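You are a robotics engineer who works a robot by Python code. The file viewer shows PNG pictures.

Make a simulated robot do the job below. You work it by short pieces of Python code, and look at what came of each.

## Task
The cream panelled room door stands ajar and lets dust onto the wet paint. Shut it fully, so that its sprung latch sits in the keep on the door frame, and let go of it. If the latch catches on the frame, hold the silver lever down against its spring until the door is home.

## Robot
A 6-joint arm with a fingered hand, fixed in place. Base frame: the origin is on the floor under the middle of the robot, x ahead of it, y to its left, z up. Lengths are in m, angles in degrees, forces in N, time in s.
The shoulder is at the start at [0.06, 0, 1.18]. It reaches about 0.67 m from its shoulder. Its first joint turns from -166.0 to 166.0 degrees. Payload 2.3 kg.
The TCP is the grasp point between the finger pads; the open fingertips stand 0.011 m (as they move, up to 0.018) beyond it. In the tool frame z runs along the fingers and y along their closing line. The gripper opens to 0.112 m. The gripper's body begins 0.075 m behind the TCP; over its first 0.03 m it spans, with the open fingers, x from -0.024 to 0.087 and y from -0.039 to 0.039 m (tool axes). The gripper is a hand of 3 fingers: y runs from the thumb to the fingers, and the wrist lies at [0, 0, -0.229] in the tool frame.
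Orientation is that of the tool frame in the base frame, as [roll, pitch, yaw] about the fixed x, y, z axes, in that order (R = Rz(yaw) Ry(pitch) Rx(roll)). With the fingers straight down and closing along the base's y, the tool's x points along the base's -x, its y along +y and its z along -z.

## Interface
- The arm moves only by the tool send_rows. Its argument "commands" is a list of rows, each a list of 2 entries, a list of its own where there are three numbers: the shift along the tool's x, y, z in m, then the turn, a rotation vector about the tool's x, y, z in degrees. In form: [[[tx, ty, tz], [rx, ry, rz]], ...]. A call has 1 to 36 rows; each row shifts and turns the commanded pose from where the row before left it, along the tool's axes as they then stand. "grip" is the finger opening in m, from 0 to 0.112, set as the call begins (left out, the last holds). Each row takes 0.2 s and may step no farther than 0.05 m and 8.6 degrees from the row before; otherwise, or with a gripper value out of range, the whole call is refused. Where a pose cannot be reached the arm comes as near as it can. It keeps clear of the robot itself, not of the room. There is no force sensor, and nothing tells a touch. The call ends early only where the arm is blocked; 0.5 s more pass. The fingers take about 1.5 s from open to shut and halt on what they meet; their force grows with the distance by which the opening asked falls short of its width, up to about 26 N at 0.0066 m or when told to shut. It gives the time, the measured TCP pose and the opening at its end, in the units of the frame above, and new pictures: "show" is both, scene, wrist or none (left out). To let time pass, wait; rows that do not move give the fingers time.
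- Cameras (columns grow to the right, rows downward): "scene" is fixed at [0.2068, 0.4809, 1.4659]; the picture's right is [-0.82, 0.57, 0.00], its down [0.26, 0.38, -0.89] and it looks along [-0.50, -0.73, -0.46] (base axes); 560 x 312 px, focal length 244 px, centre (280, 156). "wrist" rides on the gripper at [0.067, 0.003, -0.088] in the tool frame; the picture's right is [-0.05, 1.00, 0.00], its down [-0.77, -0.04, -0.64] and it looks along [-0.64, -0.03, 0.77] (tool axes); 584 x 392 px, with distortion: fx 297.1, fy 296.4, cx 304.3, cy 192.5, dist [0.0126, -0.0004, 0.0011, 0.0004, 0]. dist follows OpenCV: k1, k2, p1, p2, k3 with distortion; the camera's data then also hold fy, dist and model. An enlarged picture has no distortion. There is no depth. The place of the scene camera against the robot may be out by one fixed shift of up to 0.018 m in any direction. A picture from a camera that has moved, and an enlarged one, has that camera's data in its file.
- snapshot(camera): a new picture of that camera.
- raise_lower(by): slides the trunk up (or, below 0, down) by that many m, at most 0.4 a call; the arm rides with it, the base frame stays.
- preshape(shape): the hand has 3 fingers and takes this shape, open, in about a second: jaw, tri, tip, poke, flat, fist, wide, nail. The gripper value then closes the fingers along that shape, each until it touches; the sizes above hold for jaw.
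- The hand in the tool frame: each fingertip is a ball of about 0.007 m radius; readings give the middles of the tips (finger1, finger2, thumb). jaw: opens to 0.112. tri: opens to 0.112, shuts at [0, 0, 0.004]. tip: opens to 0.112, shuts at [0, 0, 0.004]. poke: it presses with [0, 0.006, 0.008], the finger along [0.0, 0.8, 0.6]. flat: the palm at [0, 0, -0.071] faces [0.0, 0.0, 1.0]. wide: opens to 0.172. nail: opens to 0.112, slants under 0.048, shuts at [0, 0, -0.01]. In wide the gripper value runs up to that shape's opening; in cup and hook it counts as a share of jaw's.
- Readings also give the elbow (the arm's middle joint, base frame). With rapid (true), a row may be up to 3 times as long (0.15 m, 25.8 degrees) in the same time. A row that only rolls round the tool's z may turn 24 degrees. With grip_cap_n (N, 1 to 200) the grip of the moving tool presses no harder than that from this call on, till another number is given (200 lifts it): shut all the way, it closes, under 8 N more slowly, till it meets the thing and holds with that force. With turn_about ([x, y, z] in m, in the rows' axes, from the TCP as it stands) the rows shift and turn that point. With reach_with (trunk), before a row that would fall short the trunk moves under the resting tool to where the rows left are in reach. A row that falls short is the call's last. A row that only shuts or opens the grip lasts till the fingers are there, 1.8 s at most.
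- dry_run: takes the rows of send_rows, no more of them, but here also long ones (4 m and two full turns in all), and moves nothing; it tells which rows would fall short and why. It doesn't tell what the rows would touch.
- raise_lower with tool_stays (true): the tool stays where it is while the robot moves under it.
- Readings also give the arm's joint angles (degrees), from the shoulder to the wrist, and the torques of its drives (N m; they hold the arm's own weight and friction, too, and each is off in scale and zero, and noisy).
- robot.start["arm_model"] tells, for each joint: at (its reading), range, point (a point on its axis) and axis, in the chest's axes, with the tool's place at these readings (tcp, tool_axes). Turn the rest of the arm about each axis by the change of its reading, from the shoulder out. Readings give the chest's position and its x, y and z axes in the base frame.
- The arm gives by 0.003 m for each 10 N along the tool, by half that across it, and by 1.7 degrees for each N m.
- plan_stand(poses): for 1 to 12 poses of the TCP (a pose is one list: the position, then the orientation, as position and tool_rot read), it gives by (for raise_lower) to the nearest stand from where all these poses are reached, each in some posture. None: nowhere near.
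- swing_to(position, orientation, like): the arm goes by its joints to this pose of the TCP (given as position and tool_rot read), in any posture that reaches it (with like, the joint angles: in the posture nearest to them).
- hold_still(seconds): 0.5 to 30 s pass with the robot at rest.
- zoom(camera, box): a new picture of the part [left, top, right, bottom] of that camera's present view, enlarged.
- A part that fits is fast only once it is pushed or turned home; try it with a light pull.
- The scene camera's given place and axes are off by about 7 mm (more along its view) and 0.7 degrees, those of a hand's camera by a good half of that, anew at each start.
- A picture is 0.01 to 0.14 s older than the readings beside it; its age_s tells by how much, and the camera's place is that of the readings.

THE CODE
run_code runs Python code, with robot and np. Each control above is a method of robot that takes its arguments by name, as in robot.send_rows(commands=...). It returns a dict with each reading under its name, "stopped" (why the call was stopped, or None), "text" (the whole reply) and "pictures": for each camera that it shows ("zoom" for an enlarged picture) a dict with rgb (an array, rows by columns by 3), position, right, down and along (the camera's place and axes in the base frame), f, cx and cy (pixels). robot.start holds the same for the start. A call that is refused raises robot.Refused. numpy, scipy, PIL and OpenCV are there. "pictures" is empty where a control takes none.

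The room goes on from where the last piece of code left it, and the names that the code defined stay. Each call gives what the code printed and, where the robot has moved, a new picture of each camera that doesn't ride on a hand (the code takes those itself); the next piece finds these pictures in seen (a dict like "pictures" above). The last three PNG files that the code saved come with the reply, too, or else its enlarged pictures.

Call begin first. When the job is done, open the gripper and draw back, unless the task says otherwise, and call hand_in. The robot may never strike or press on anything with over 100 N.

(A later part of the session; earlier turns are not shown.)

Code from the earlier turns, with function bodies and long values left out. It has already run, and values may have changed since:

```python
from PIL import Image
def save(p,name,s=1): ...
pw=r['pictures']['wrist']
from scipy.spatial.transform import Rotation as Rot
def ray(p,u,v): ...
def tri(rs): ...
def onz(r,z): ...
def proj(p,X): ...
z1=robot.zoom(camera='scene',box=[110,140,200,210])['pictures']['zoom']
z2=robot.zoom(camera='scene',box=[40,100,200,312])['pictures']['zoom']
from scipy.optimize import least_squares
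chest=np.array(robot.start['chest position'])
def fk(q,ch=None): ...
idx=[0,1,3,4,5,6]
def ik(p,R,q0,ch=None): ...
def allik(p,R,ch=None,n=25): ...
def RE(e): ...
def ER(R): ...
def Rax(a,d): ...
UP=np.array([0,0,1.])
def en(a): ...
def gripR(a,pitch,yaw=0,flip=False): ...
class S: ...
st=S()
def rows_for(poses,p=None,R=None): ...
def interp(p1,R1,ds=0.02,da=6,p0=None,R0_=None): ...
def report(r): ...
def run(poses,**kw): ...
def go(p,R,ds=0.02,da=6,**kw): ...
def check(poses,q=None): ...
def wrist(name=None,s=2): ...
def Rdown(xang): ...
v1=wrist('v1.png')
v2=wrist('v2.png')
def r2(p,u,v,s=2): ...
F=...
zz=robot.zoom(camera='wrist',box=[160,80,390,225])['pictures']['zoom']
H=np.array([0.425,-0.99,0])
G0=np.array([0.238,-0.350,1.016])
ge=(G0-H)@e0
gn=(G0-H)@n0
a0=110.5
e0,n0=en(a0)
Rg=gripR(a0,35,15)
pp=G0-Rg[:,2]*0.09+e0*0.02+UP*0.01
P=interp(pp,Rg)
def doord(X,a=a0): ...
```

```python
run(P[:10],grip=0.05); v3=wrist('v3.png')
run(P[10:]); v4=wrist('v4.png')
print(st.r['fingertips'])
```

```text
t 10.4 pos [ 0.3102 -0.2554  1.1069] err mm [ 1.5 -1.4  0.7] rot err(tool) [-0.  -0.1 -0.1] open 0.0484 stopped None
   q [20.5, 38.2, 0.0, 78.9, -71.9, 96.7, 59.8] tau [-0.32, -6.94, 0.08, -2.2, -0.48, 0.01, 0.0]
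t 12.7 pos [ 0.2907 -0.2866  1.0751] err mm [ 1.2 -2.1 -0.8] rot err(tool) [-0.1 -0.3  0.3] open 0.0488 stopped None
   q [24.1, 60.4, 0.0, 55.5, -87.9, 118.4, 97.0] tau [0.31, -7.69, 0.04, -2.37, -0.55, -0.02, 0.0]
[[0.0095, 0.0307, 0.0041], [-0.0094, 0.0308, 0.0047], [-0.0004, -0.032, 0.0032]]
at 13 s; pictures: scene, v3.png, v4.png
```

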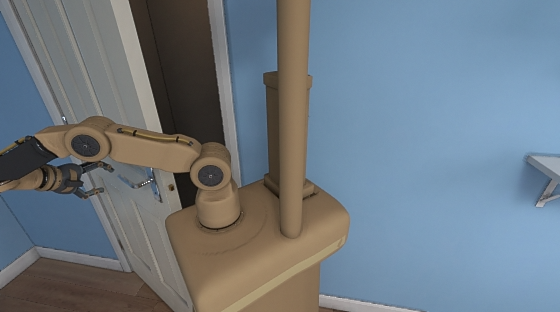

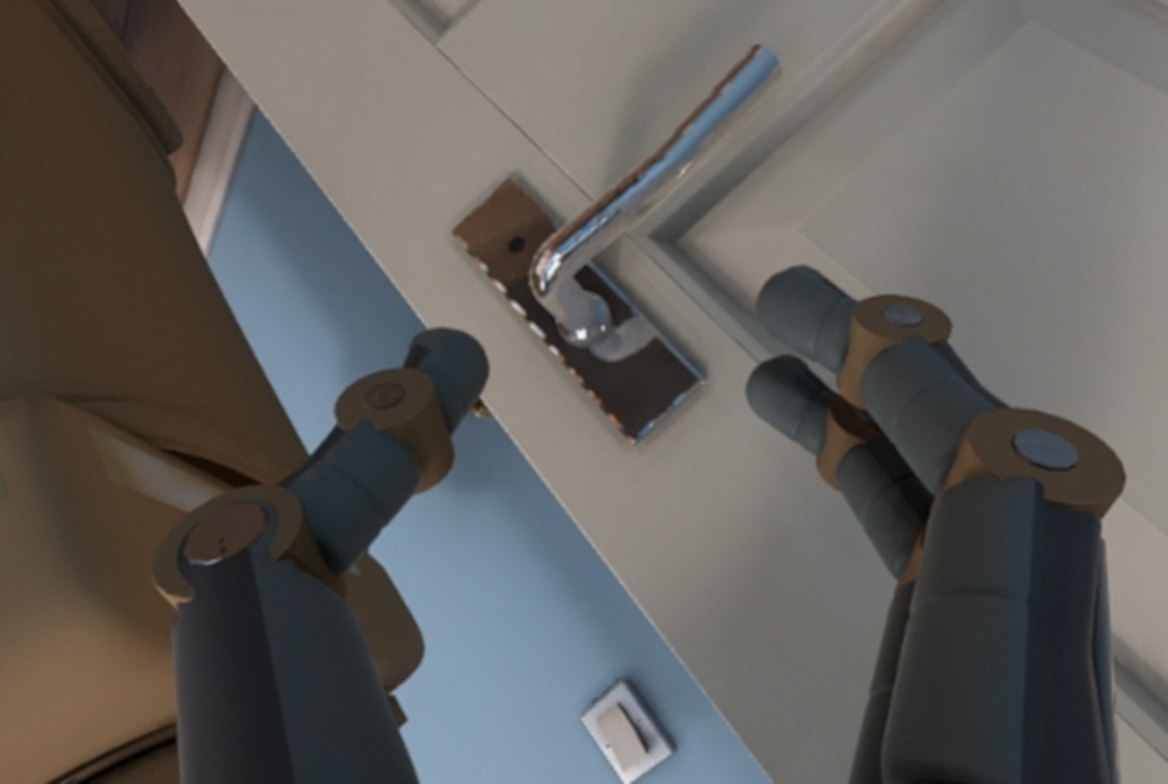

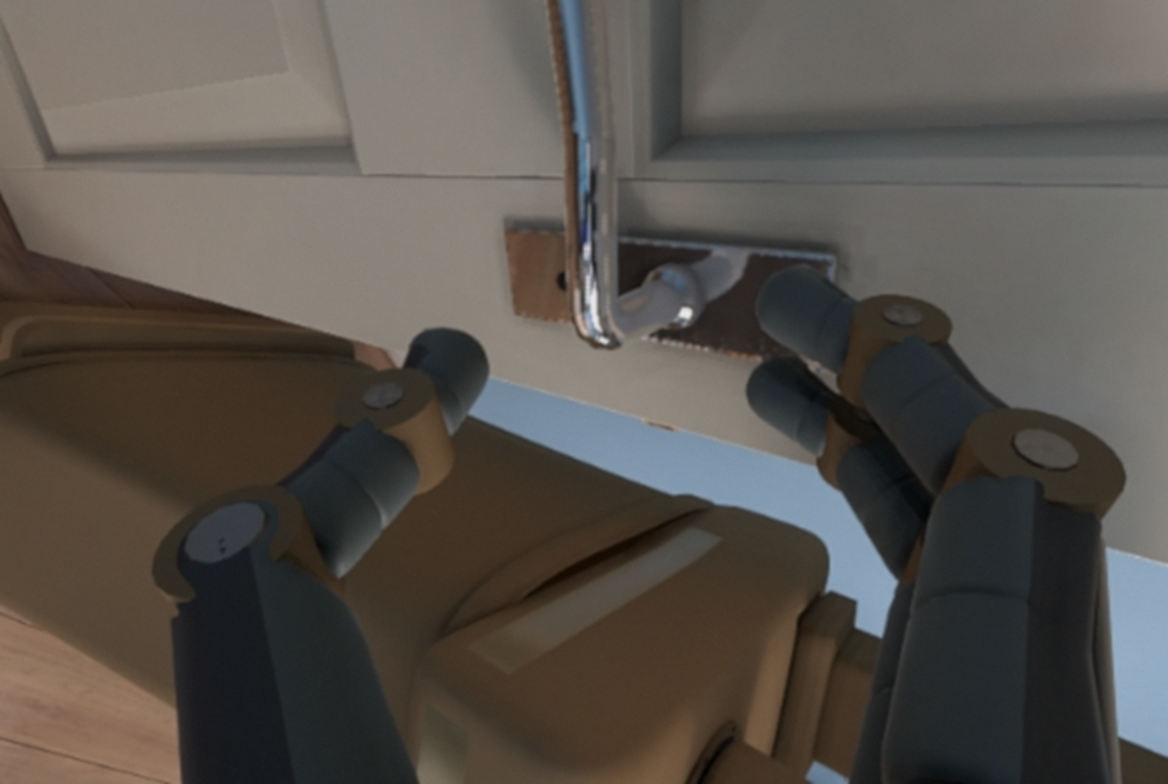

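```python
OBS=dict(
 bf=[(v1,427,186),(v2,473,177),(v3,453,232),(v4,515,315)],
 bh=[(v1,471,223),(v2,539,198),(v3,511,178),(v4,506,229)],
 tf=[(v1,385,384),(v2,447,417),(v3,635,442)],
 th=[(v1,443,414),(v2,531,427),(v3,705,380),(v4,835,256)],
 key=[(v1,445,241),(v2,504,232),(v3,516,244)],
 tip=[(v1,615,363),(v2,736,315),(v3,767,55),(pw,152,198)],
 pan=[(v1,503,147),(v2,573,94),(v3,438,45),(v4,362,175)],
 hlow=[(v1,750,190),(pw,134,131),(v2,972,10)],
 base=[(v1,430,310),(v2,497,314),(v3,586,322),(v4,676,295)])
for k,v in OBS.items(): print(k,tri([r2(*o) for o in v]))
p4=np.array(st.r['position']);R4=RE(st.r['tool_rot'])
tips=[p4+R4@np.array(t) for t in st.r['fingertips']]
print([proj(v4,t)*2+.5 for t in tips])
def corr(p,c):
    M=np.c_[p['right'],p['down'],p['along']]; M2=M@Rot.from_rotvec(c[3:]).as_matrix()
    q=dict(p); q['position']=p['position']+M@c[:3]; q['right'],q['down'],q['along']=M2.T; return q
keys=list(OBS); X0=np.array([tri([r2(*o) for o in OBS[k]])[0] for k in keys])
def res(x):
    c=x[:6];X=x[6:].reshape(-1,3);out=[c[:3]/0.003,c[3:]/np.radians(0.35)]
    for k,Xk in zip(keys,X):
        for p,u,v in OBS[k]: out.append((proj(corr(p,c),Xk)*2+.5-[u,v])/2.5)
    for t,uv in zip(tips,[(800,308),(783,391),(447,366)]): out.append((proj(corr(v4,c),t)*2+.5-uv)/6)
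    return np.concatenate(out)
s=least_squares(res,np.r_[np.zeros(6),X0.ravel()],loss='soft_l1'); CC=s.x[:6]; print(CC[:3],np.degrees(CC[3:]),np.sqrt(np.mean(s.fun**2)))
XX=dict(zip(keys,s.x[6:].reshape(-1,3)))
for k in keys: print(k,XX[k],'e',round((XX[k]-H)@e0,4),'n',round((XX[k]-H)@n0,4))
```

```text
bf (array([ 0.17  , -0.287 ,  0.9365]), [0.0006, 0.0002, 0.0009, 0.0008])
bh (array([ 0.1815, -0.326 ,  0.9341]), [0.0008, 0.0008, 0.001, 0.0009])
tf (array([ 0.1658, -0.29  ,  1.0821]), [0.0007, 0.0009, 0.0005])
th (array([ 0.1809, -0.3269,  1.0825]), [0.0012, 0.0011, 0.001, 0.0011])
key (array([ 0.1755, -0.3072,  0.967 ]), [0.0001, 0.0001, 0.0001])
tip (array([ 0.2605, -0.4055,  1.015 ]), [0.0014, 0.0006, 0.001, 0.0007])
pan (array([ 0.1882, -0.3472,  0.8292]), [0.0015, 0.0004, 0.001, 0.0014])
hlow (array([ 0.4237, -0.9796,  0.2652]), [0.0036, 0.0003, 0.0039])
base (array([ 0.1743, -0.3068,  1.0231]), [0.0007, 0.0015, 0.0013, 0.0007])
[array([771.1225, 310.8879]), array([759.2109, 388.2387]), array([441.4374, 369.1002])]
[-0.0028  0.      0.0049] [0.3803 0.2029 0.0006] 0.5568586738147845
bf [ 0.1687 -0.2877  0.934 ] e 0.7476 n 0.0059
bh [ 0.1806 -0.3261  0.9318] e 0.7075 n 0.0035
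tf [ 0.1652 -0.2901  1.0793] e 0.7466 n 0.0018
th [ 0.1805 -0.3263  1.0793] e 0.7073 n 0.0034
key [ 0.1748 -0.307   0.9652] e 0.7273 n 0.0048
tip [ 0.2596 -0.4028  1.0141] e 0.6079 n 0.0507
pan [ 0.1871 -0.3475  0.8267] e 0.6852 n 0.0022
hlow [ 0.4267 -0.9914  0.2431] e -0.0019 n 0.0012
base [ 0.1732 -0.307   1.0203] e 0.7279 n 0.0033
at 13 s; pictures: none, as the robot has not moved
```

```python
from PIL import ImageDraw
def D(e_,n_,z_,a=None):
    e,n=en(a0 if a is None else a); return H+e*e_+n*n_+UP*z_
def overlay(p,pts,name=None,s=2,box=None):
    im=Image.fromarray(p['rgb']).resize((p['rgb'].shape[1]*s,p['rgb'].shape[0]*s),Image.LANCZOS); d=ImageDraw.Draw(im)
    for X in pts:
        u,v=(proj(corr(p,CC),X)+.5)*s-.5; d.ellipse([u-2,v-2,u+2,v+2],fill=(255,0,0))
    if box: im=im.crop(box)
    if name: im.save(name)
    return im
pts=[D(x,0.051,1.017) for x in np.arange(0.608,0.73,0.01)]+[D(0.7275,x,1.017) for x in np.arange(0.004,0.05,0.01)]
ims=[overlay(v1,pts,box=(350,100,850,450)),overlay(v2,pts,box=(350,100,850,450)),overlay(v3,pts,box=(350,20,850,370)),overlay(v4,pts,box=(350,20,850,370)),overlay(pw,pts,box=(0,0,500,350))]
M=Image.new('RGB',(1500,700))
for i,im in enumerate(ims): M.paste(im,((i%3)*500,(i//3)*350))
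M.save('m.png')
```

```text
at 13 s; pictures: m.png
```

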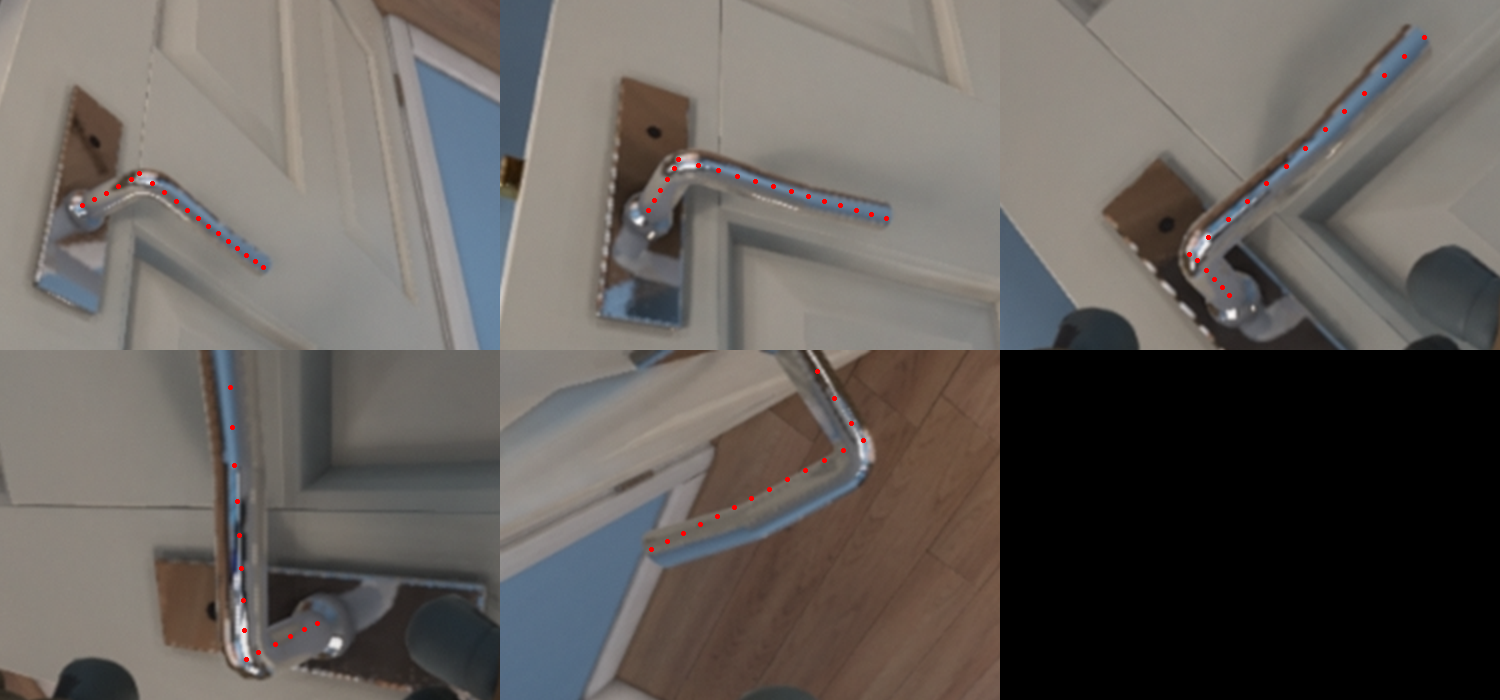

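```python
pts=[D(x,np.interp(x,[0.608,0.655,0.72],[0.052,0.057,0.056]),np.interp(x,[0.608,0.655,0.72],[1.015,1.021,1.021])) for x in np.arange(0.608,0.72,0.01)]+[D(0.7275,x,1.021) for x in np.arange(0.004,0.05,0.01)]
G=D(0.660,0.0565,1.0205)
go(G-Rg[:,2]*0.035,Rg,ds=0.012); v5=wrist()
overlay(v5,pts,'v5.png')
ims=[overlay(v1,pts,box=(350,100,850,450)),overlay(v2,pts,box=(350,100,850,450)),overlay(v3,pts,box=(350,20,850,370)),overlay(v4,pts,box=(350,20,850,370)),overlay(pw,pts,box=(0,0,500,350))]
M=Image.new('RGB',(1500,700))
for i,im in enumerate(ims): M.paste(im,((i%3)*500,(i//3)*350))
M.save('m.png')
save(robot.zoom(camera='scene',box=[80,140,200,220])['pictures']['zoom'],'z.png',2)
```

```text
t 15.0 pos [ 0.2704 -0.3352  1.039 ] err mm [ 0.8 -1.4 -0.9] rot err(tool) [-0.1 -0.3  0.2] open 0.0488 stopped None
   q [31.1, 66.8, 0.0, 52.1, -86.1, 108.7, 100.3] tau [-0.04, -8.43, 0.05, -2.13, -0.41, -0.06, 0.08]
at 15 s; pictures: scene, v5.png, m.png, z.png
```

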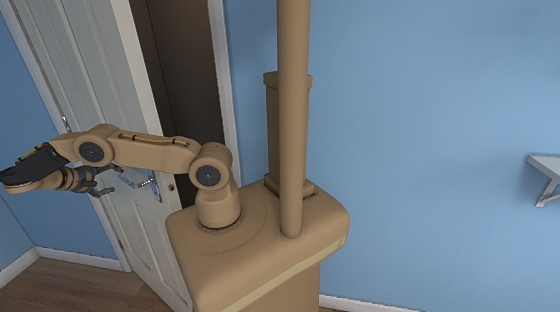

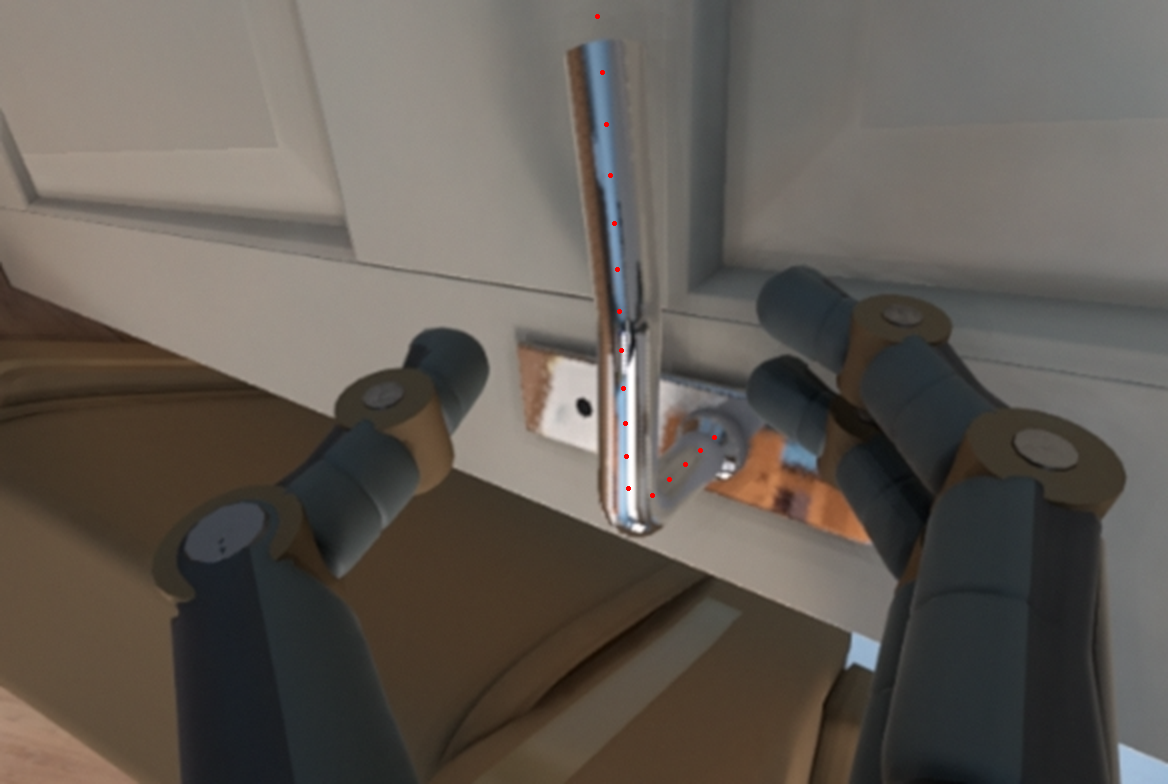

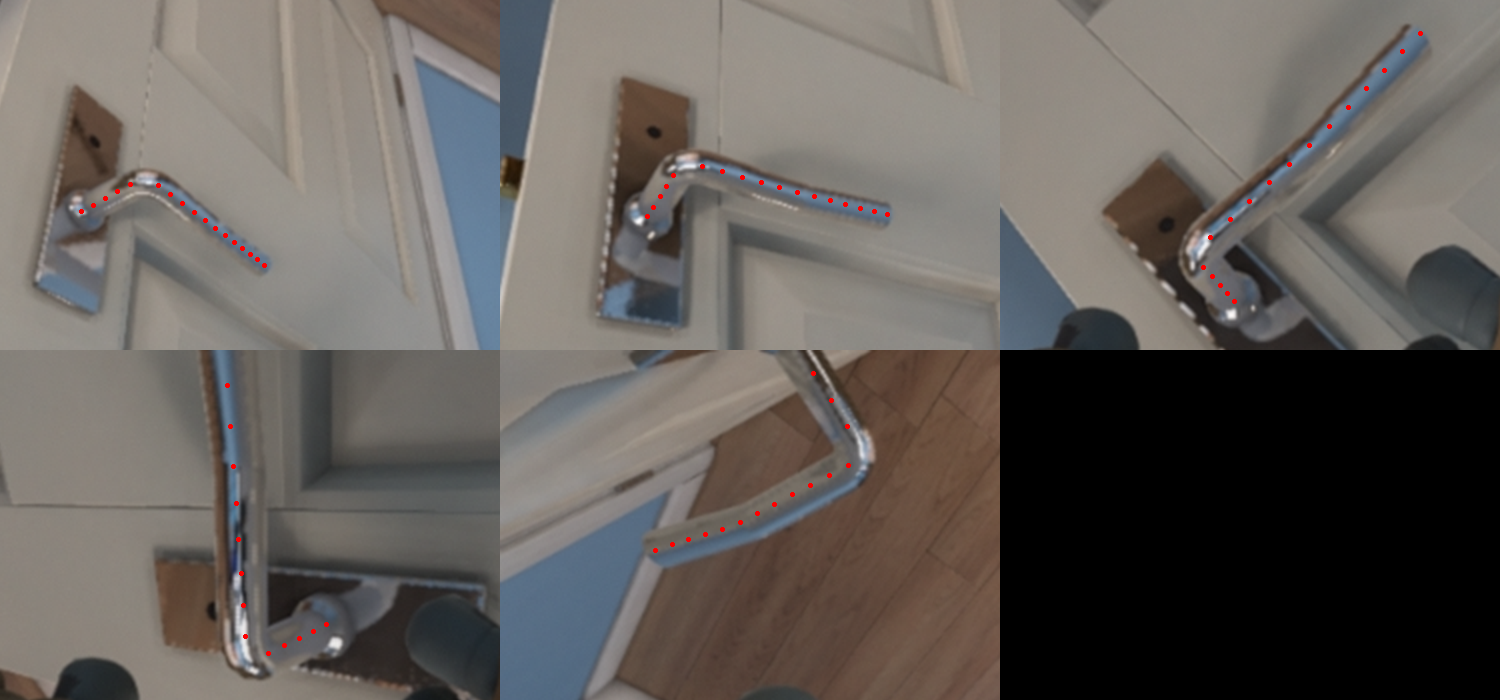

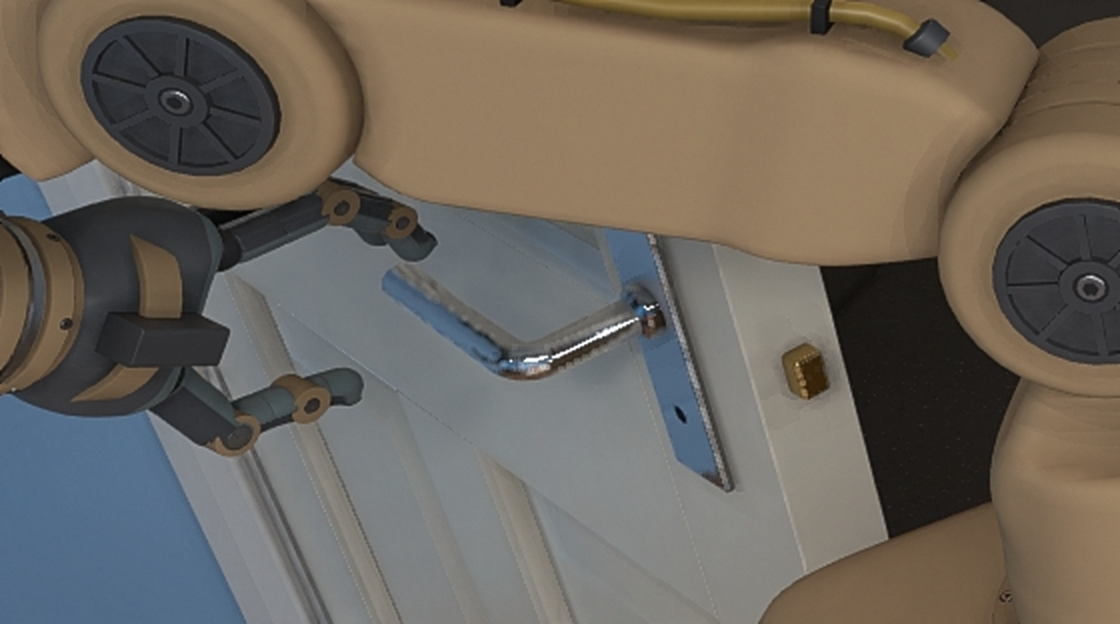

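```python
G=D(0.660,0.0565,1.0215)
go(G-Rg[:,2]*0.002,Rg,ds=0.008); v6=wrist(); overlay(v6,pts,'v6.png')
r=robot.send_rows(commands=[[[0,0,0],[0,0,0]]],grip=0.0,grip_cap_n=20); st.r=r; report(r); print(r['fingertips'])
v7=wrist(); overlay(v7,pts,'v7.png')
save(robot.zoom(camera='scene',box=[100,150,190,210])['pictures']['zoom'],'z.png',2)
```

```text
t 16.3 pos [ 0.2491 -0.3538  1.0212] err mm [ 1.  -2.8 -1.4] rot err(tool) [-0.1 -0.3  0.2] open 0.0488 stopped None
   q [34.8, 66.3, 0.0, 58.6, -84.3, 100.4, 107.0] tau [0.17, -8.24, 0.11, -1.97, -0.42, -0.03, 0.08]
t 18.5 pos [ 0.247  -0.3532  1.022 ] err mm [-1.1 -2.2 -0.6] rot err(tool) [-0.1 -0.3  0.1] open 0.0106 stopped None
   q [34.8, 66.3, 0.0, 58.6, -84.3, 100.2, 107.1] tau [-0.02, -8.85, -0.03, -2.63, -0.84, -0.04, 0.09]
[[0.0105, 0.0119, 0.0042], [-0.0098, 0.01, 0.0044], [-0.0001, -0.0119, 0.0031]]
at 19 s; pictures: scene, v6.png, v7.png, z.png
```

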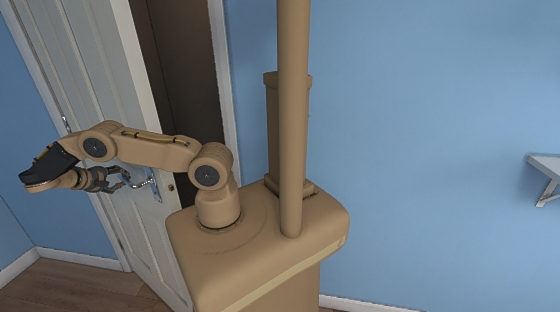

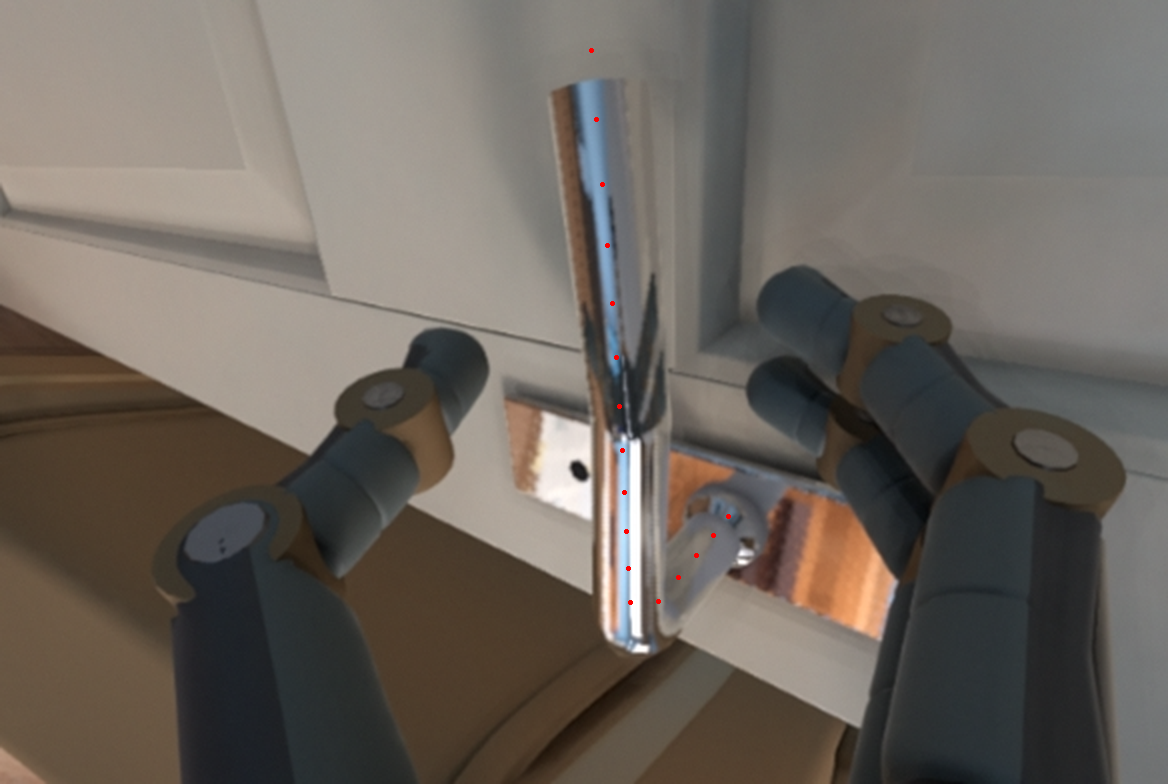

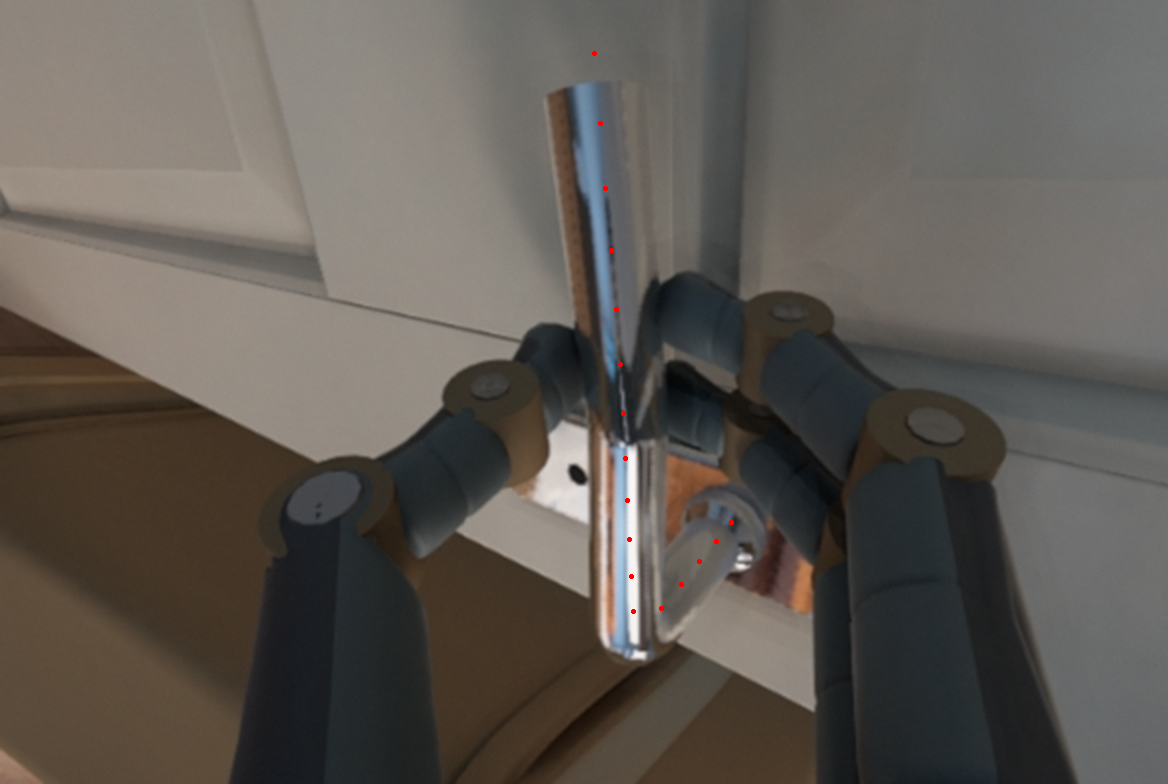

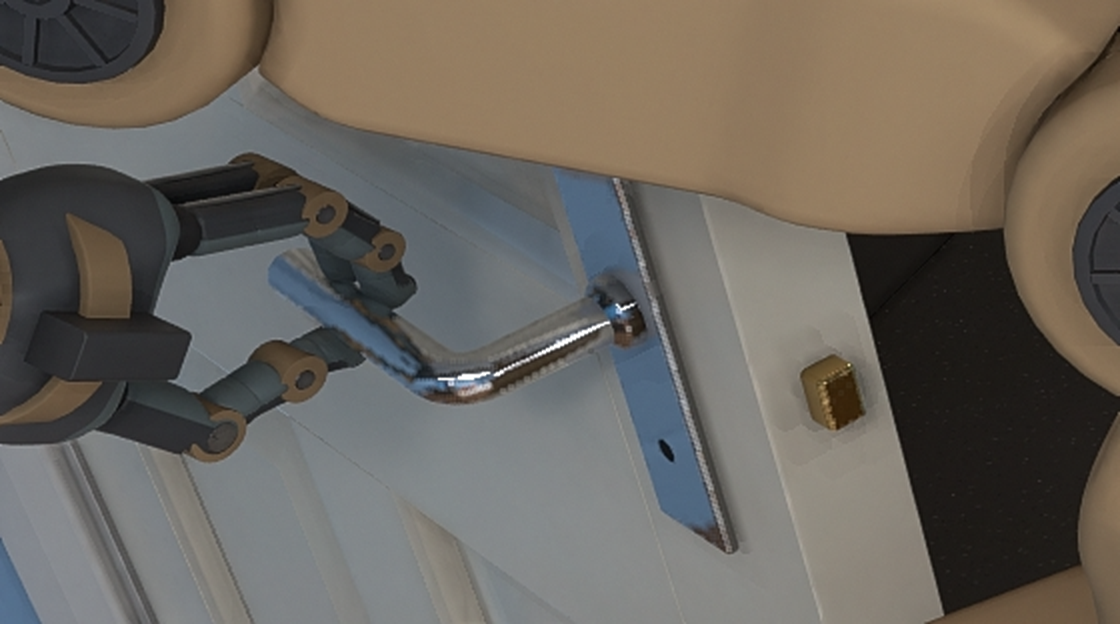

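```python
gp0,gR0=st.p.copy(),st.R.copy(); ga0=a0
SPE,SPZ=0.7275,1.021
def pose(a,lev=0,dn=0):
    e,n=en(ga0); sp=H+e*SPE+UP*SPZ; Q=Rax(n,lev)
    p=sp+Q@(gp0-sp)+n*dn; R=Q@gR0
    Z=Rax(UP,a-ga0); return H+Z@(p-H),Z@R
P=[pose(a0+x) for x in [0.15,0.4,0.8,1.3,1.9,2.5,3.1,3.55,3.85,4]]
check(P); run(P); print(st.r['fingertips'])
v8=wrist('v8.png')
save(robot.zoom(camera='scene',box=[110,130,230,210])['pictures']['zoom'],'z.png',2)
```

```text
ik worst 0.0 end [ 40.  55.   0.  83. -85.  83. 122.] min [ 35.  55.   0.  62. -85.  83. 109.] max [ 40.  64.   0.  83. -84.  98. 122.] maxstep 3.4
t 20.8 pos [ 0.2029 -0.3659  1.0213] err mm [-1.  -1.  -1.3] rot err(tool) [-0.1 -0.3  0.2] open 0.0106 stopped None
   q [39.9, 55.7, 0.0, 81.9, -85.3, 83.7, 121.0] tau [0.02, -7.93, -0.03, -2.22, -0.39, 0.71, -0.01]
[[0.0105, 0.0119, 0.0042], [-0.0101, 0.0089, 0.0047], [-0.0001, -0.0119, 0.0031]]
at 21 s; pictures: scene, v8.png, z.png
```

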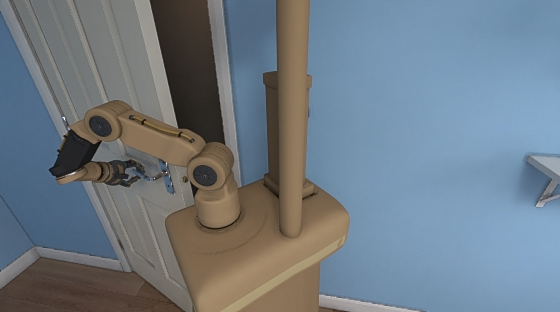

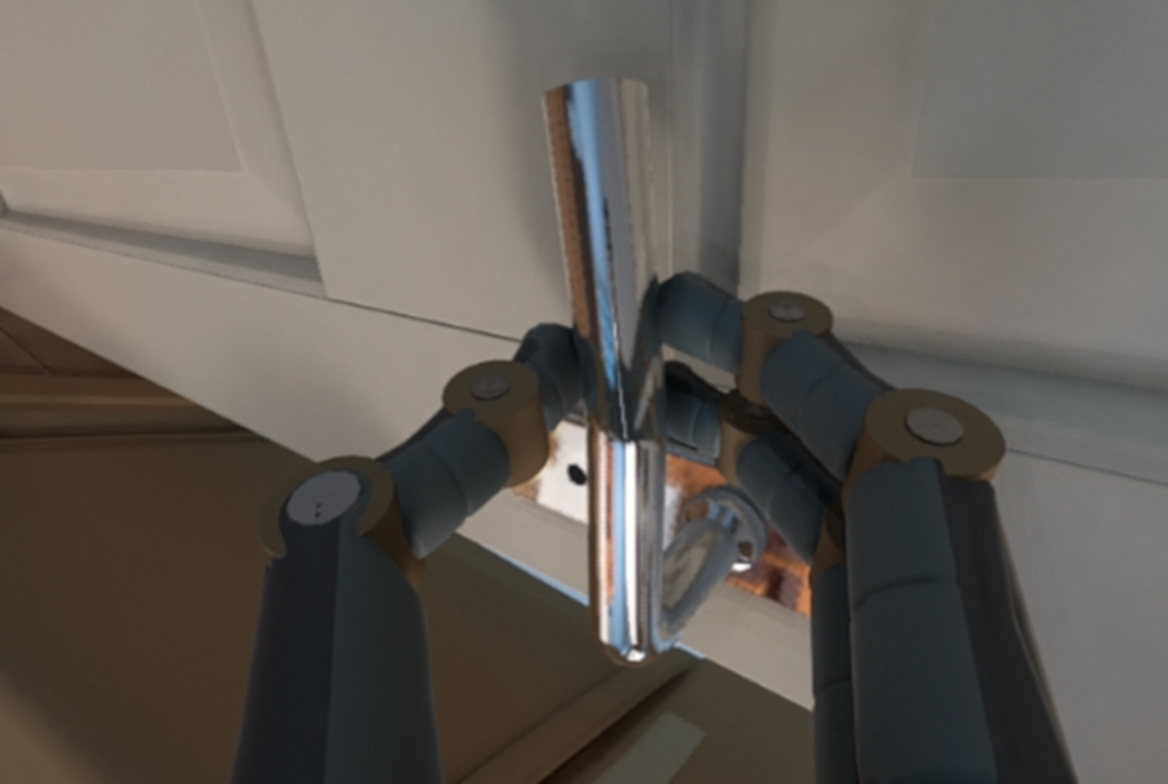

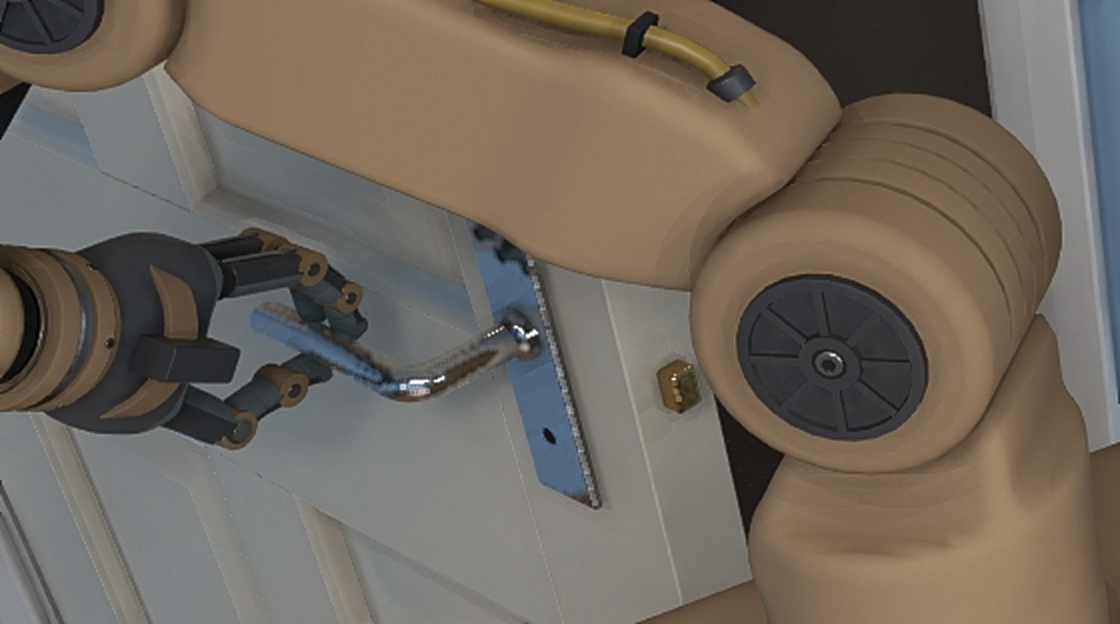

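```python
A=a0+4
check([pose(A,l) for l in range(0,45,3)])
def zs(box=[135,150,205,200]): return Image.fromarray(robot.zoom(camera='scene',box=box)['pictures']['zoom']['rgb'])
ims=[zs()]
run([pose(A,l) for l in (2,5,8,10)],grip=0.0,grip_cap_n=200); print(st.r['fingertips']); ims.append(zs())
run([pose(A,l) for l in (12,15,18,20)]); print(st.r['fingertips']); ims.append(zs())
def mont(ims,name,nc=2):
    w,h=ims[0].size; M=Image.new('RGB',(w*nc,h*((len(ims)+nc-1)//nc)))
    for i,im in enumerate(ims): M.paste(im,((i%nc)*w,(i//nc)*h))
    M.save(name)
mont(ims,'m.png'); v9=wrist('v9.png')
```

```text
ik worst 0.0213 end [ 44.  91.   0.  16. -93. 132.  35.] min [ 40.  55.   0.  16. -93.  83.  35.] max [ 44.  91.   0.  83. -79. 132. 122.] maxstep 15.8
t 22.3 pos [ 0.2031 -0.3643  1.0098] err mm [-0.5 -0.1 -1.2] rot err(tool) [-0.3 -0.3  0. ] open 0.0036 stopped None
   q [41.2, 61.0, 0.0, 71.6, -81.1, 89.3, 104.1] tau [0.46, -9.65, 0.06, -2.97, -1.36, -0.09, 0.13]
[[0.0102, 0.0013, 0.0014], [-0.0102, 0.0003, -0.0006], [-0.0001, -0.0001, -0.0016]]
t 23.6 pos [ 0.2029 -0.3632  0.9991] err mm [ 0.4 -1.5 -0.5] rot err(tool) [-0.  -0.2  0.2] open 0.0 stopped None
   q [42.4, 67.7, 0.0, 58.4, -79.1, 98.0, 85.8] tau [0.08, -8.41, -0.07, -1.97, -0.4, -0.02, 0.08]
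[[0.0106, 0.0002, 0.0007], [-0.0097, -0.0013, 0.0012], [-0.0001, 0.0032, -0.0013]]
at 24 s; pictures: scene, m.png, v9.png
```

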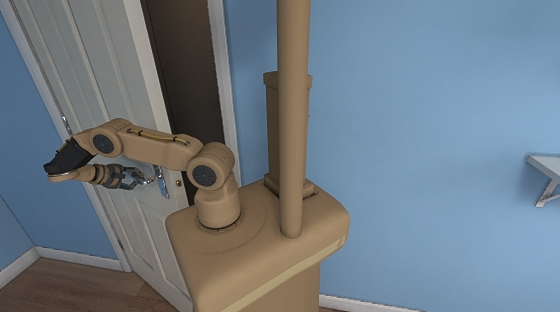

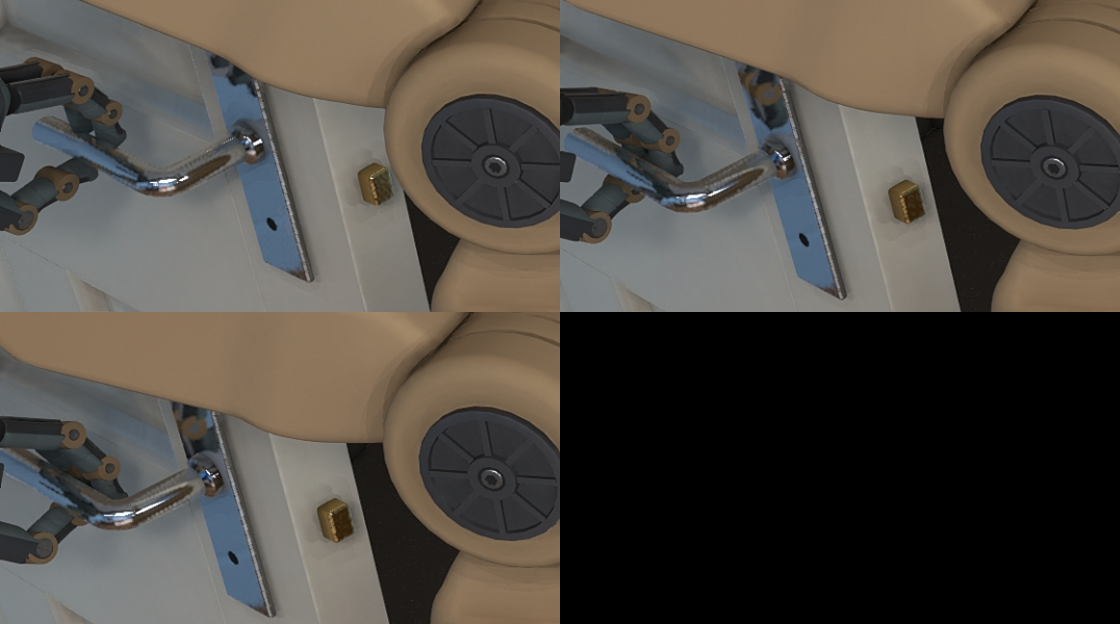

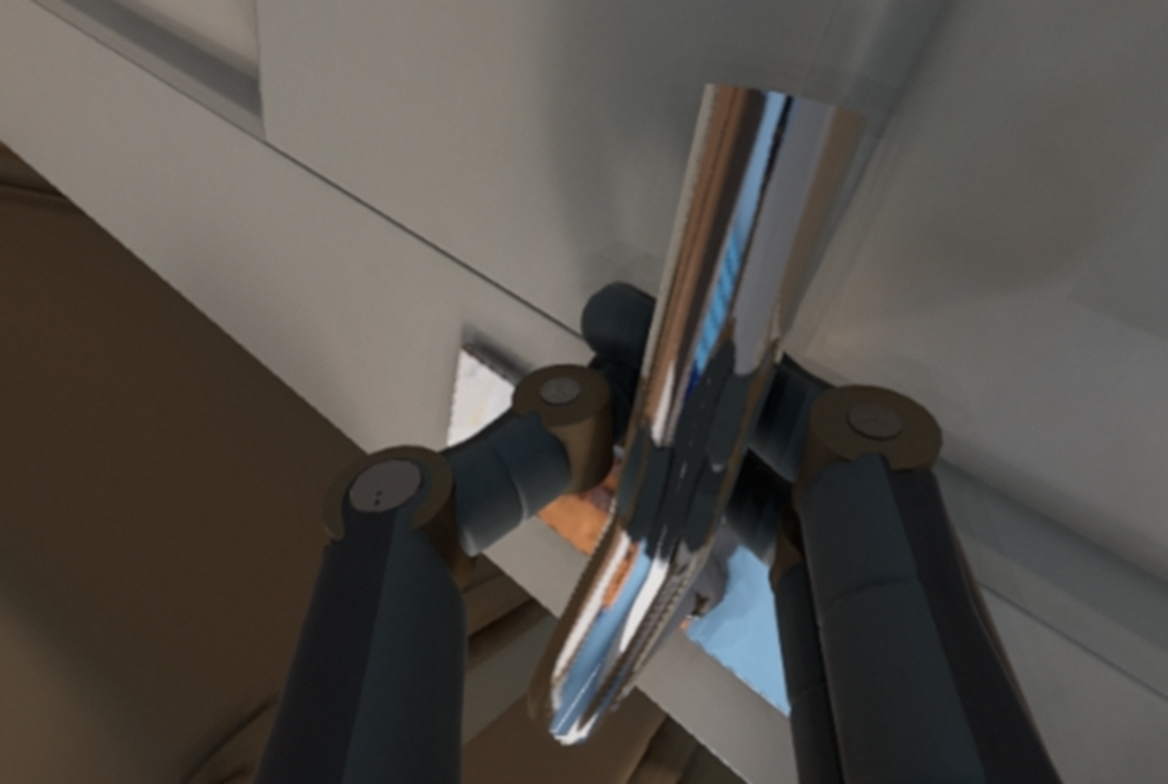

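```python
run([pose(A,l) for l in (17,13,9,5,2,0)])
r=robot.send_rows(commands=[[[0,0,0],[0,0,0]]],grip=0.04); st.r=r; report(r)
v10=wrist('v10.png')
P=interp(st.p-st.R[:,2]*0.06,st.R,ds=0.01); check(P); run(P)
v11=wrist('v11.png')
```

```text
t 25.2 pos [ 0.2016 -0.3675  1.0155] err mm [-2.3 -2.6 -7.1] rot err(tool) [-1.2 -0.1 -0.4] open 0.0 stopped None
   q [39.8, 56.9, 0.0, 82.1, -86.3, 83.9, 121.9] tau [0.42, -19.56, -0.07, -8.51, -5.19, 1.27, 0.26]
t 26.5 pos [ 0.2035 -0.3655  1.0226] err mm [-0.4 -0.6 -0. ] rot err(tool) [-0.1 -0.2 -0. ] open 0.0522 stopped None
   q [39.9, 55.5, 0.0, 81.7, -85.1, 83.8, 120.5] tau [0.16, -7.61, 0.04, -2.03, -0.38, 0.13, 0.01]
ik worst 0.0 end [ 32.  52.   0.  78. -83.  94. 113.] min [ 32.  52.   0.  78. -85.  85. 113.] max [ 39.  54.   0.  82. -83.  94. 120.] maxstep 1.7
t 28.8 pos [ 0.239  -0.3318  1.0555] err mm [-1.7 -0.8 -0.4] rot err(tool) [-0.1 -0.2 -0. ] open 0.0385 stopped None
   q [32.5, 52.4, 0.0, 77.6, -83.4, 94.6, 112.7] tau [-0.34, -7.67, -0.02, -2.01, -0.38, 0.01, 0.07]
at 29 s; pictures: scene, v10.png, v11.png
```

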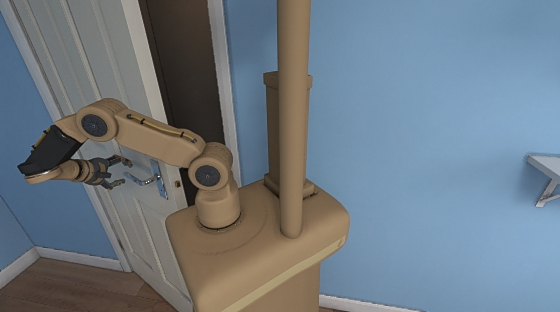

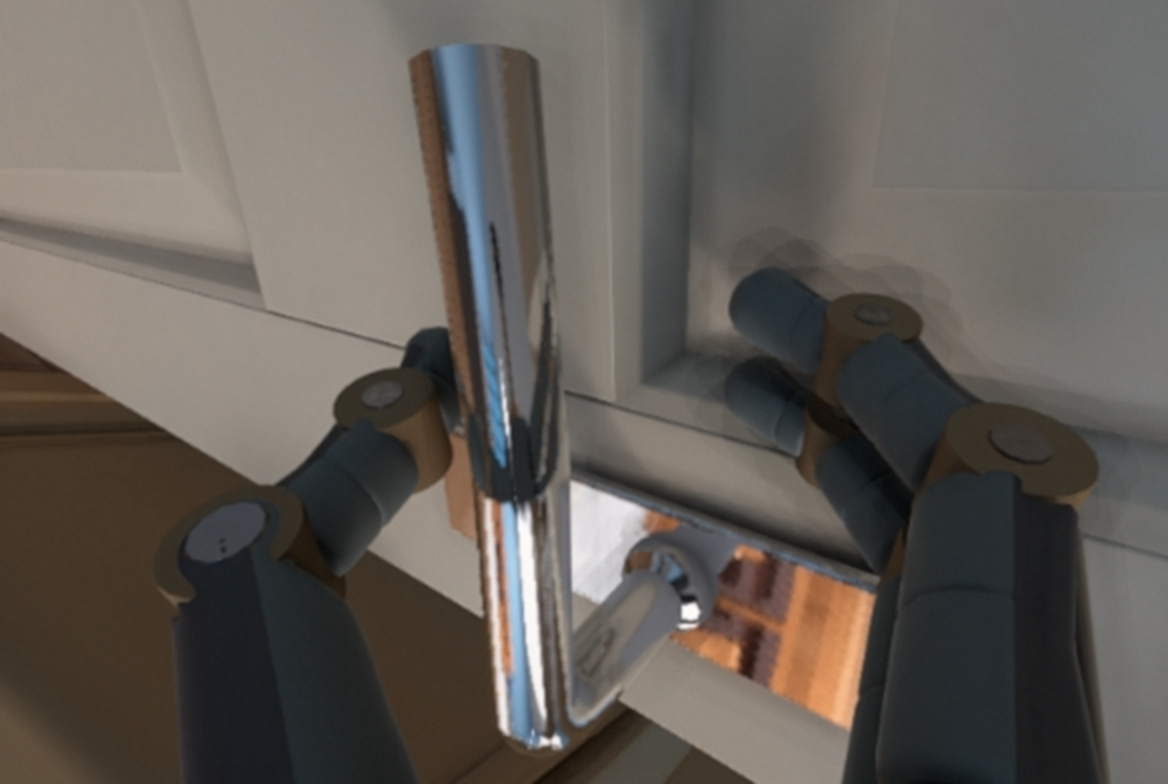

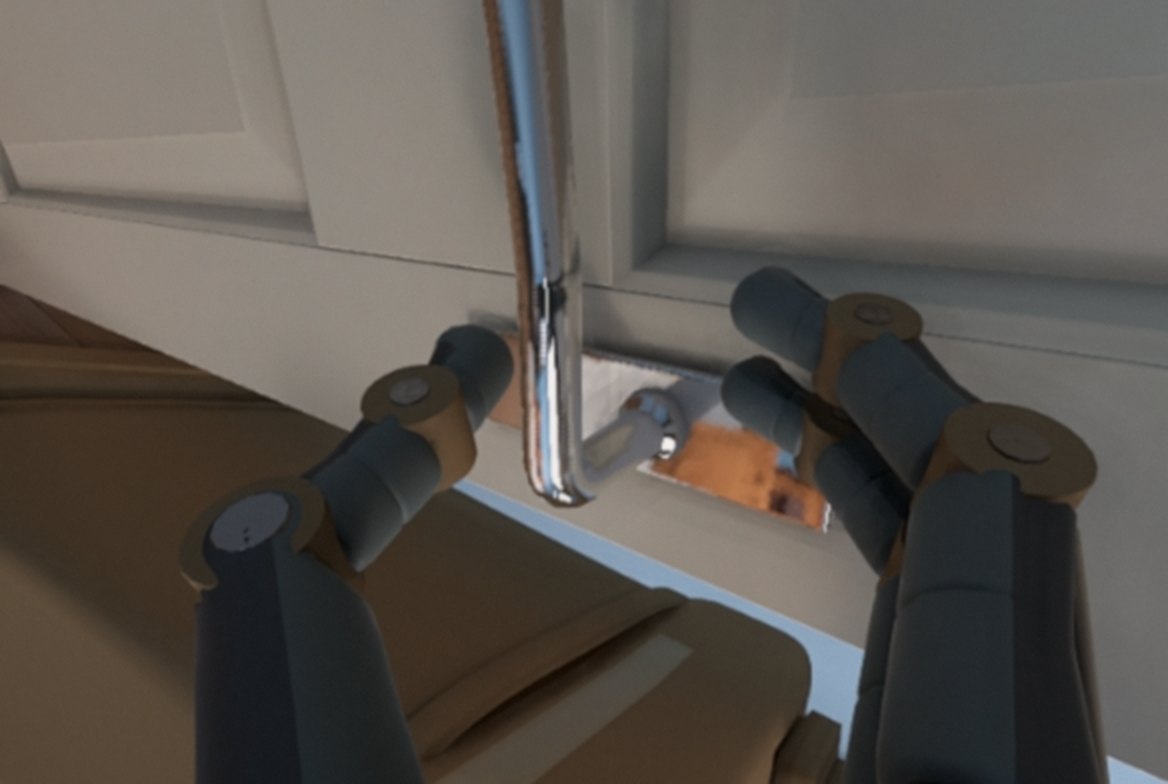

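```python
FD={k:np.array([(X-H)@e0,(X-H)@n0,X[2]]) for k,X in XX.items()}
def fitang(p,obs,ai):
    f=lambda a: np.concatenate([proj(corr(p,CC),D(*FD[k],a=a[0]))*2+.5-uv for k,uv in obs.items()])
    s=least_squares(f,[ai]); print('angle',s.x,'res',np.round(s.fun,1)); return s.x[0]
print(fitang(v7,dict(pan=(328,297),key=(577,474),base=(727,530)),110))
A=fitang(v11,dict(pan=(317,245),tf=(827,530),base=(657,425)),113)
def levpts(a): return [D(x,np.interp(x,[0.608,0.655,0.72],[0.052,0.057,0.056]),np.interp(x,[0.608,0.655,0.72],[1.015,1.021,1.021]),a) for x in np.arange(0.608,0.72,0.01)]+[D(0.7275,x,1.021,a) for x in np.arange(0.004,0.05,0.01)]
overlay(v11,levpts(A),'v11.png')
print('switch',tri([r2(corr(v3,CC),675,748),r2(corr(v2,CC),66,635)]),tri([r2(corr(v3,CC),625,680),r2(corr(v2,CC),66,635)]))
for dz in (0,-0.05):
 for pitch,yaw in [(0,0),(0,8),(-8,0),(-8,8),(8,0)]:
  q=np.array([62,74,0,84,-131,105,125.]); out=[]
  for a,back,lev in [(124,0.05,0),(124,0,0),(124,0,40),(130,0,0),(130,0,40),(136,0,40),(136,0,0),(136,0.06,0)]:
    e,n=en(a); p=D(0.648,0.057,1.02,a); R=gripR(a,pitch,yaw); p=p-R[:,2]*back
    sp=D(SPE,0,SPZ,a); Q=Rax(n,lev); p=sp+Q@(p-sp); R=Q@R
    q,er=ik(p,R,q,chest+UP*dz); out.append((np.round(q[idx]).astype(int).tolist(),float(round(er,3))))
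  print(dz,pitch,yaw,out)
```

```text
angle [110.2876] res [-1.3  3.3 -1.6 -0.8 -0.4 -3.7]
110.2875663027886
angle [112.0761] res [-1.9  2.  -0.9 -4.7 -3.9 -2.8]
switch (array([ 0.0296, -0.2167,  1.1797]), [0.0212, 0.0212]) (array([-0.3007, -0.2431,  1.1515]), [0.0006, 0.0006])
0 0 0 [([43, 86, 55, -122, 121, 100], 0.0), ([51, 84, 60, -123, 114, 107], 0.0), ([50, 93, 56, -122, 114, 72], 0.0), ([61, 79, 75, -132, 102, 122], 0.0), ([62, 89, 70, -134, 103, 87], 0.0), ([75, 88, 71, -148, 95, 94], 0.0), ([74, 78, 77, -145, 93, 130], 0.0), ([64, 75, 87, -141, 101, 132], 0.0)]
0 0 8 [([42, 78, 76, -122, 113, 118], 0.0), ([50, 78, 77, -127, 108, 121], 0.0), ([50, 84, 75, -121, 103, 87], 0.0), ([63, 75, 88, -141, 101, 132], 0.0), ([63, 81, 86, -137, 96, 98], 0.0), ([78, 81, 85, -155, 90, 102], 0.0), ([77, 75, 88, -158, 94, 138], 0.0), ([68, 71, 100, -154, 104, 141], 0.0)]
0 -8 0 [([44, 98, 40, -134, 131, 90], 0.0), ([51, 93, 50, -134, 124, 100], 0.0), ([50, 96, 59, -132, 118, 75], 0.0), ([62, 87, 66, -141, 112, 117], 0.0), ([63, 93, 72, -145, 111, 89], 0.0), ([78, 93, 71, -161, 104, 95], 0.0), ([74, 86, 68, -152, 102, 126], 0.0), ([65, 85, 78, -148, 112, 127], 0.0)]
0 -8 8 [([43, 88, 67, -132, 124, 110], 0.0), ([51, 86, 70, -136, 118, 114], 0.0), ([50, 87, 78, -130, 109, 89], 0.0), ([63, 82, 81, -149, 111, 127], 0.0), ([65, 85, 87, -149, 106, 99], 0.0), ([79, 85, 83, -164, 98, 101], 0.037), ([77, 82, 80, -164, 104, 133], 0.004), ([68, 81, 92, -161, 115, 134], 0.0)]
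0 8 0 [([44, 76, 65, -112, 112, 106], 0.0), ([51, 76, 68, -114, 105, 111], 0.0), ([51, 92, 51, -114, 111, 67], 0.0), ([62, 71, 80, -124, 92, 124], 0.0), ([62, 86, 67, -123, 98, 83], 0.0), ([74, 85, 69, -136, 88, 90], 0.0), ([74, 71, 82, -137, 82, 132], 0.0), ([65, 66, 94, -133, 90, 134], 0.0)]
-0.05 0 0 [([43, 74, 66, -122, 121, 99], 0.0), ([51, 72, 71, -123, 114, 105], 0.0), ([50, 80, 71, -122, 113, 74], 0.0), ([61, 67, 83, -132, 102, 120], 0.0), ([62, 76, 83, -134, 103, 87], 0.0), ([75, 76, 84, -148, 95, 94], 0.0), ([74, 67, 85, -144, 91, 128], 0.0), ([64, 63, 95, -140, 100, 129], 0.0)]
-0.05 0 8 [([42, 67, 85, -122, 113, 115], 0.0), ([50, 67, 86, -127, 108, 118], 0.0), ([50, 72, 86, -120, 103, 86], 0.0), ([63, 63, 96, -140, 99, 130], 0.0), ([63, 69, 96, -137, 96, 97], 0.0), ([78, 69, 95, -154, 89, 101], 0.0), ([77, 63, 96, -156, 91, 137], 0.0), ([68, 60, 108, -152, 101, 139], 0.0)]
-0.05 -8 0 [([44, 83, 58, -133, 131, 94], 0.0), ([51, 79, 65, -134, 124, 101], 0.0), ([50, 83, 75, -132, 118, 78], 0.0), ([62, 75, 78, -141, 112, 117], 0.0), ([63, 80, 85, -146, 111, 89], 0.0), ([78, 80, 85, -162, 105, 95], 0.0), ([74, 74, 80, -152, 102, 126], 0.0), ([65, 72, 89, -148, 111, 127], 0.0)]
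-0.05 -8 8 [([43, 75, 79, -132, 124, 110], 0.0), ([51, 74, 81, -136, 118, 113], 0.0), ([50, 75, 90, -130, 109, 89], 0.0), ([63, 70, 91, -149, 111, 126], 0.0), ([65, 73, 98, -149, 105, 98], 0.0), ([79, 73, 95, -164, 98, 101], 0.033), ([77, 70, 91, -164, 103, 133], 0.0), ([68, 69, 102, -160, 114, 134], 0.0)]
-0.05 8 0 [([44, 66, 72, -112, 113, 102], 0.0), ([51, 66, 75, -114, 105, 108], 0.0), ([51, 79, 65, -114, 111, 68], 0.0), ([62, 61, 87, -123, 92, 120], 0.0), ([62, 74, 78, -123, 98, 82], 0.0), ([74, 73, 80, -135, 87, 89], 0.0), ([74, 60, 88, -135, 80, 128], 0.0), ([65, 55, 99, -131, 88, 129], 0.0)]
at 29 s; pictures: v11.png
```

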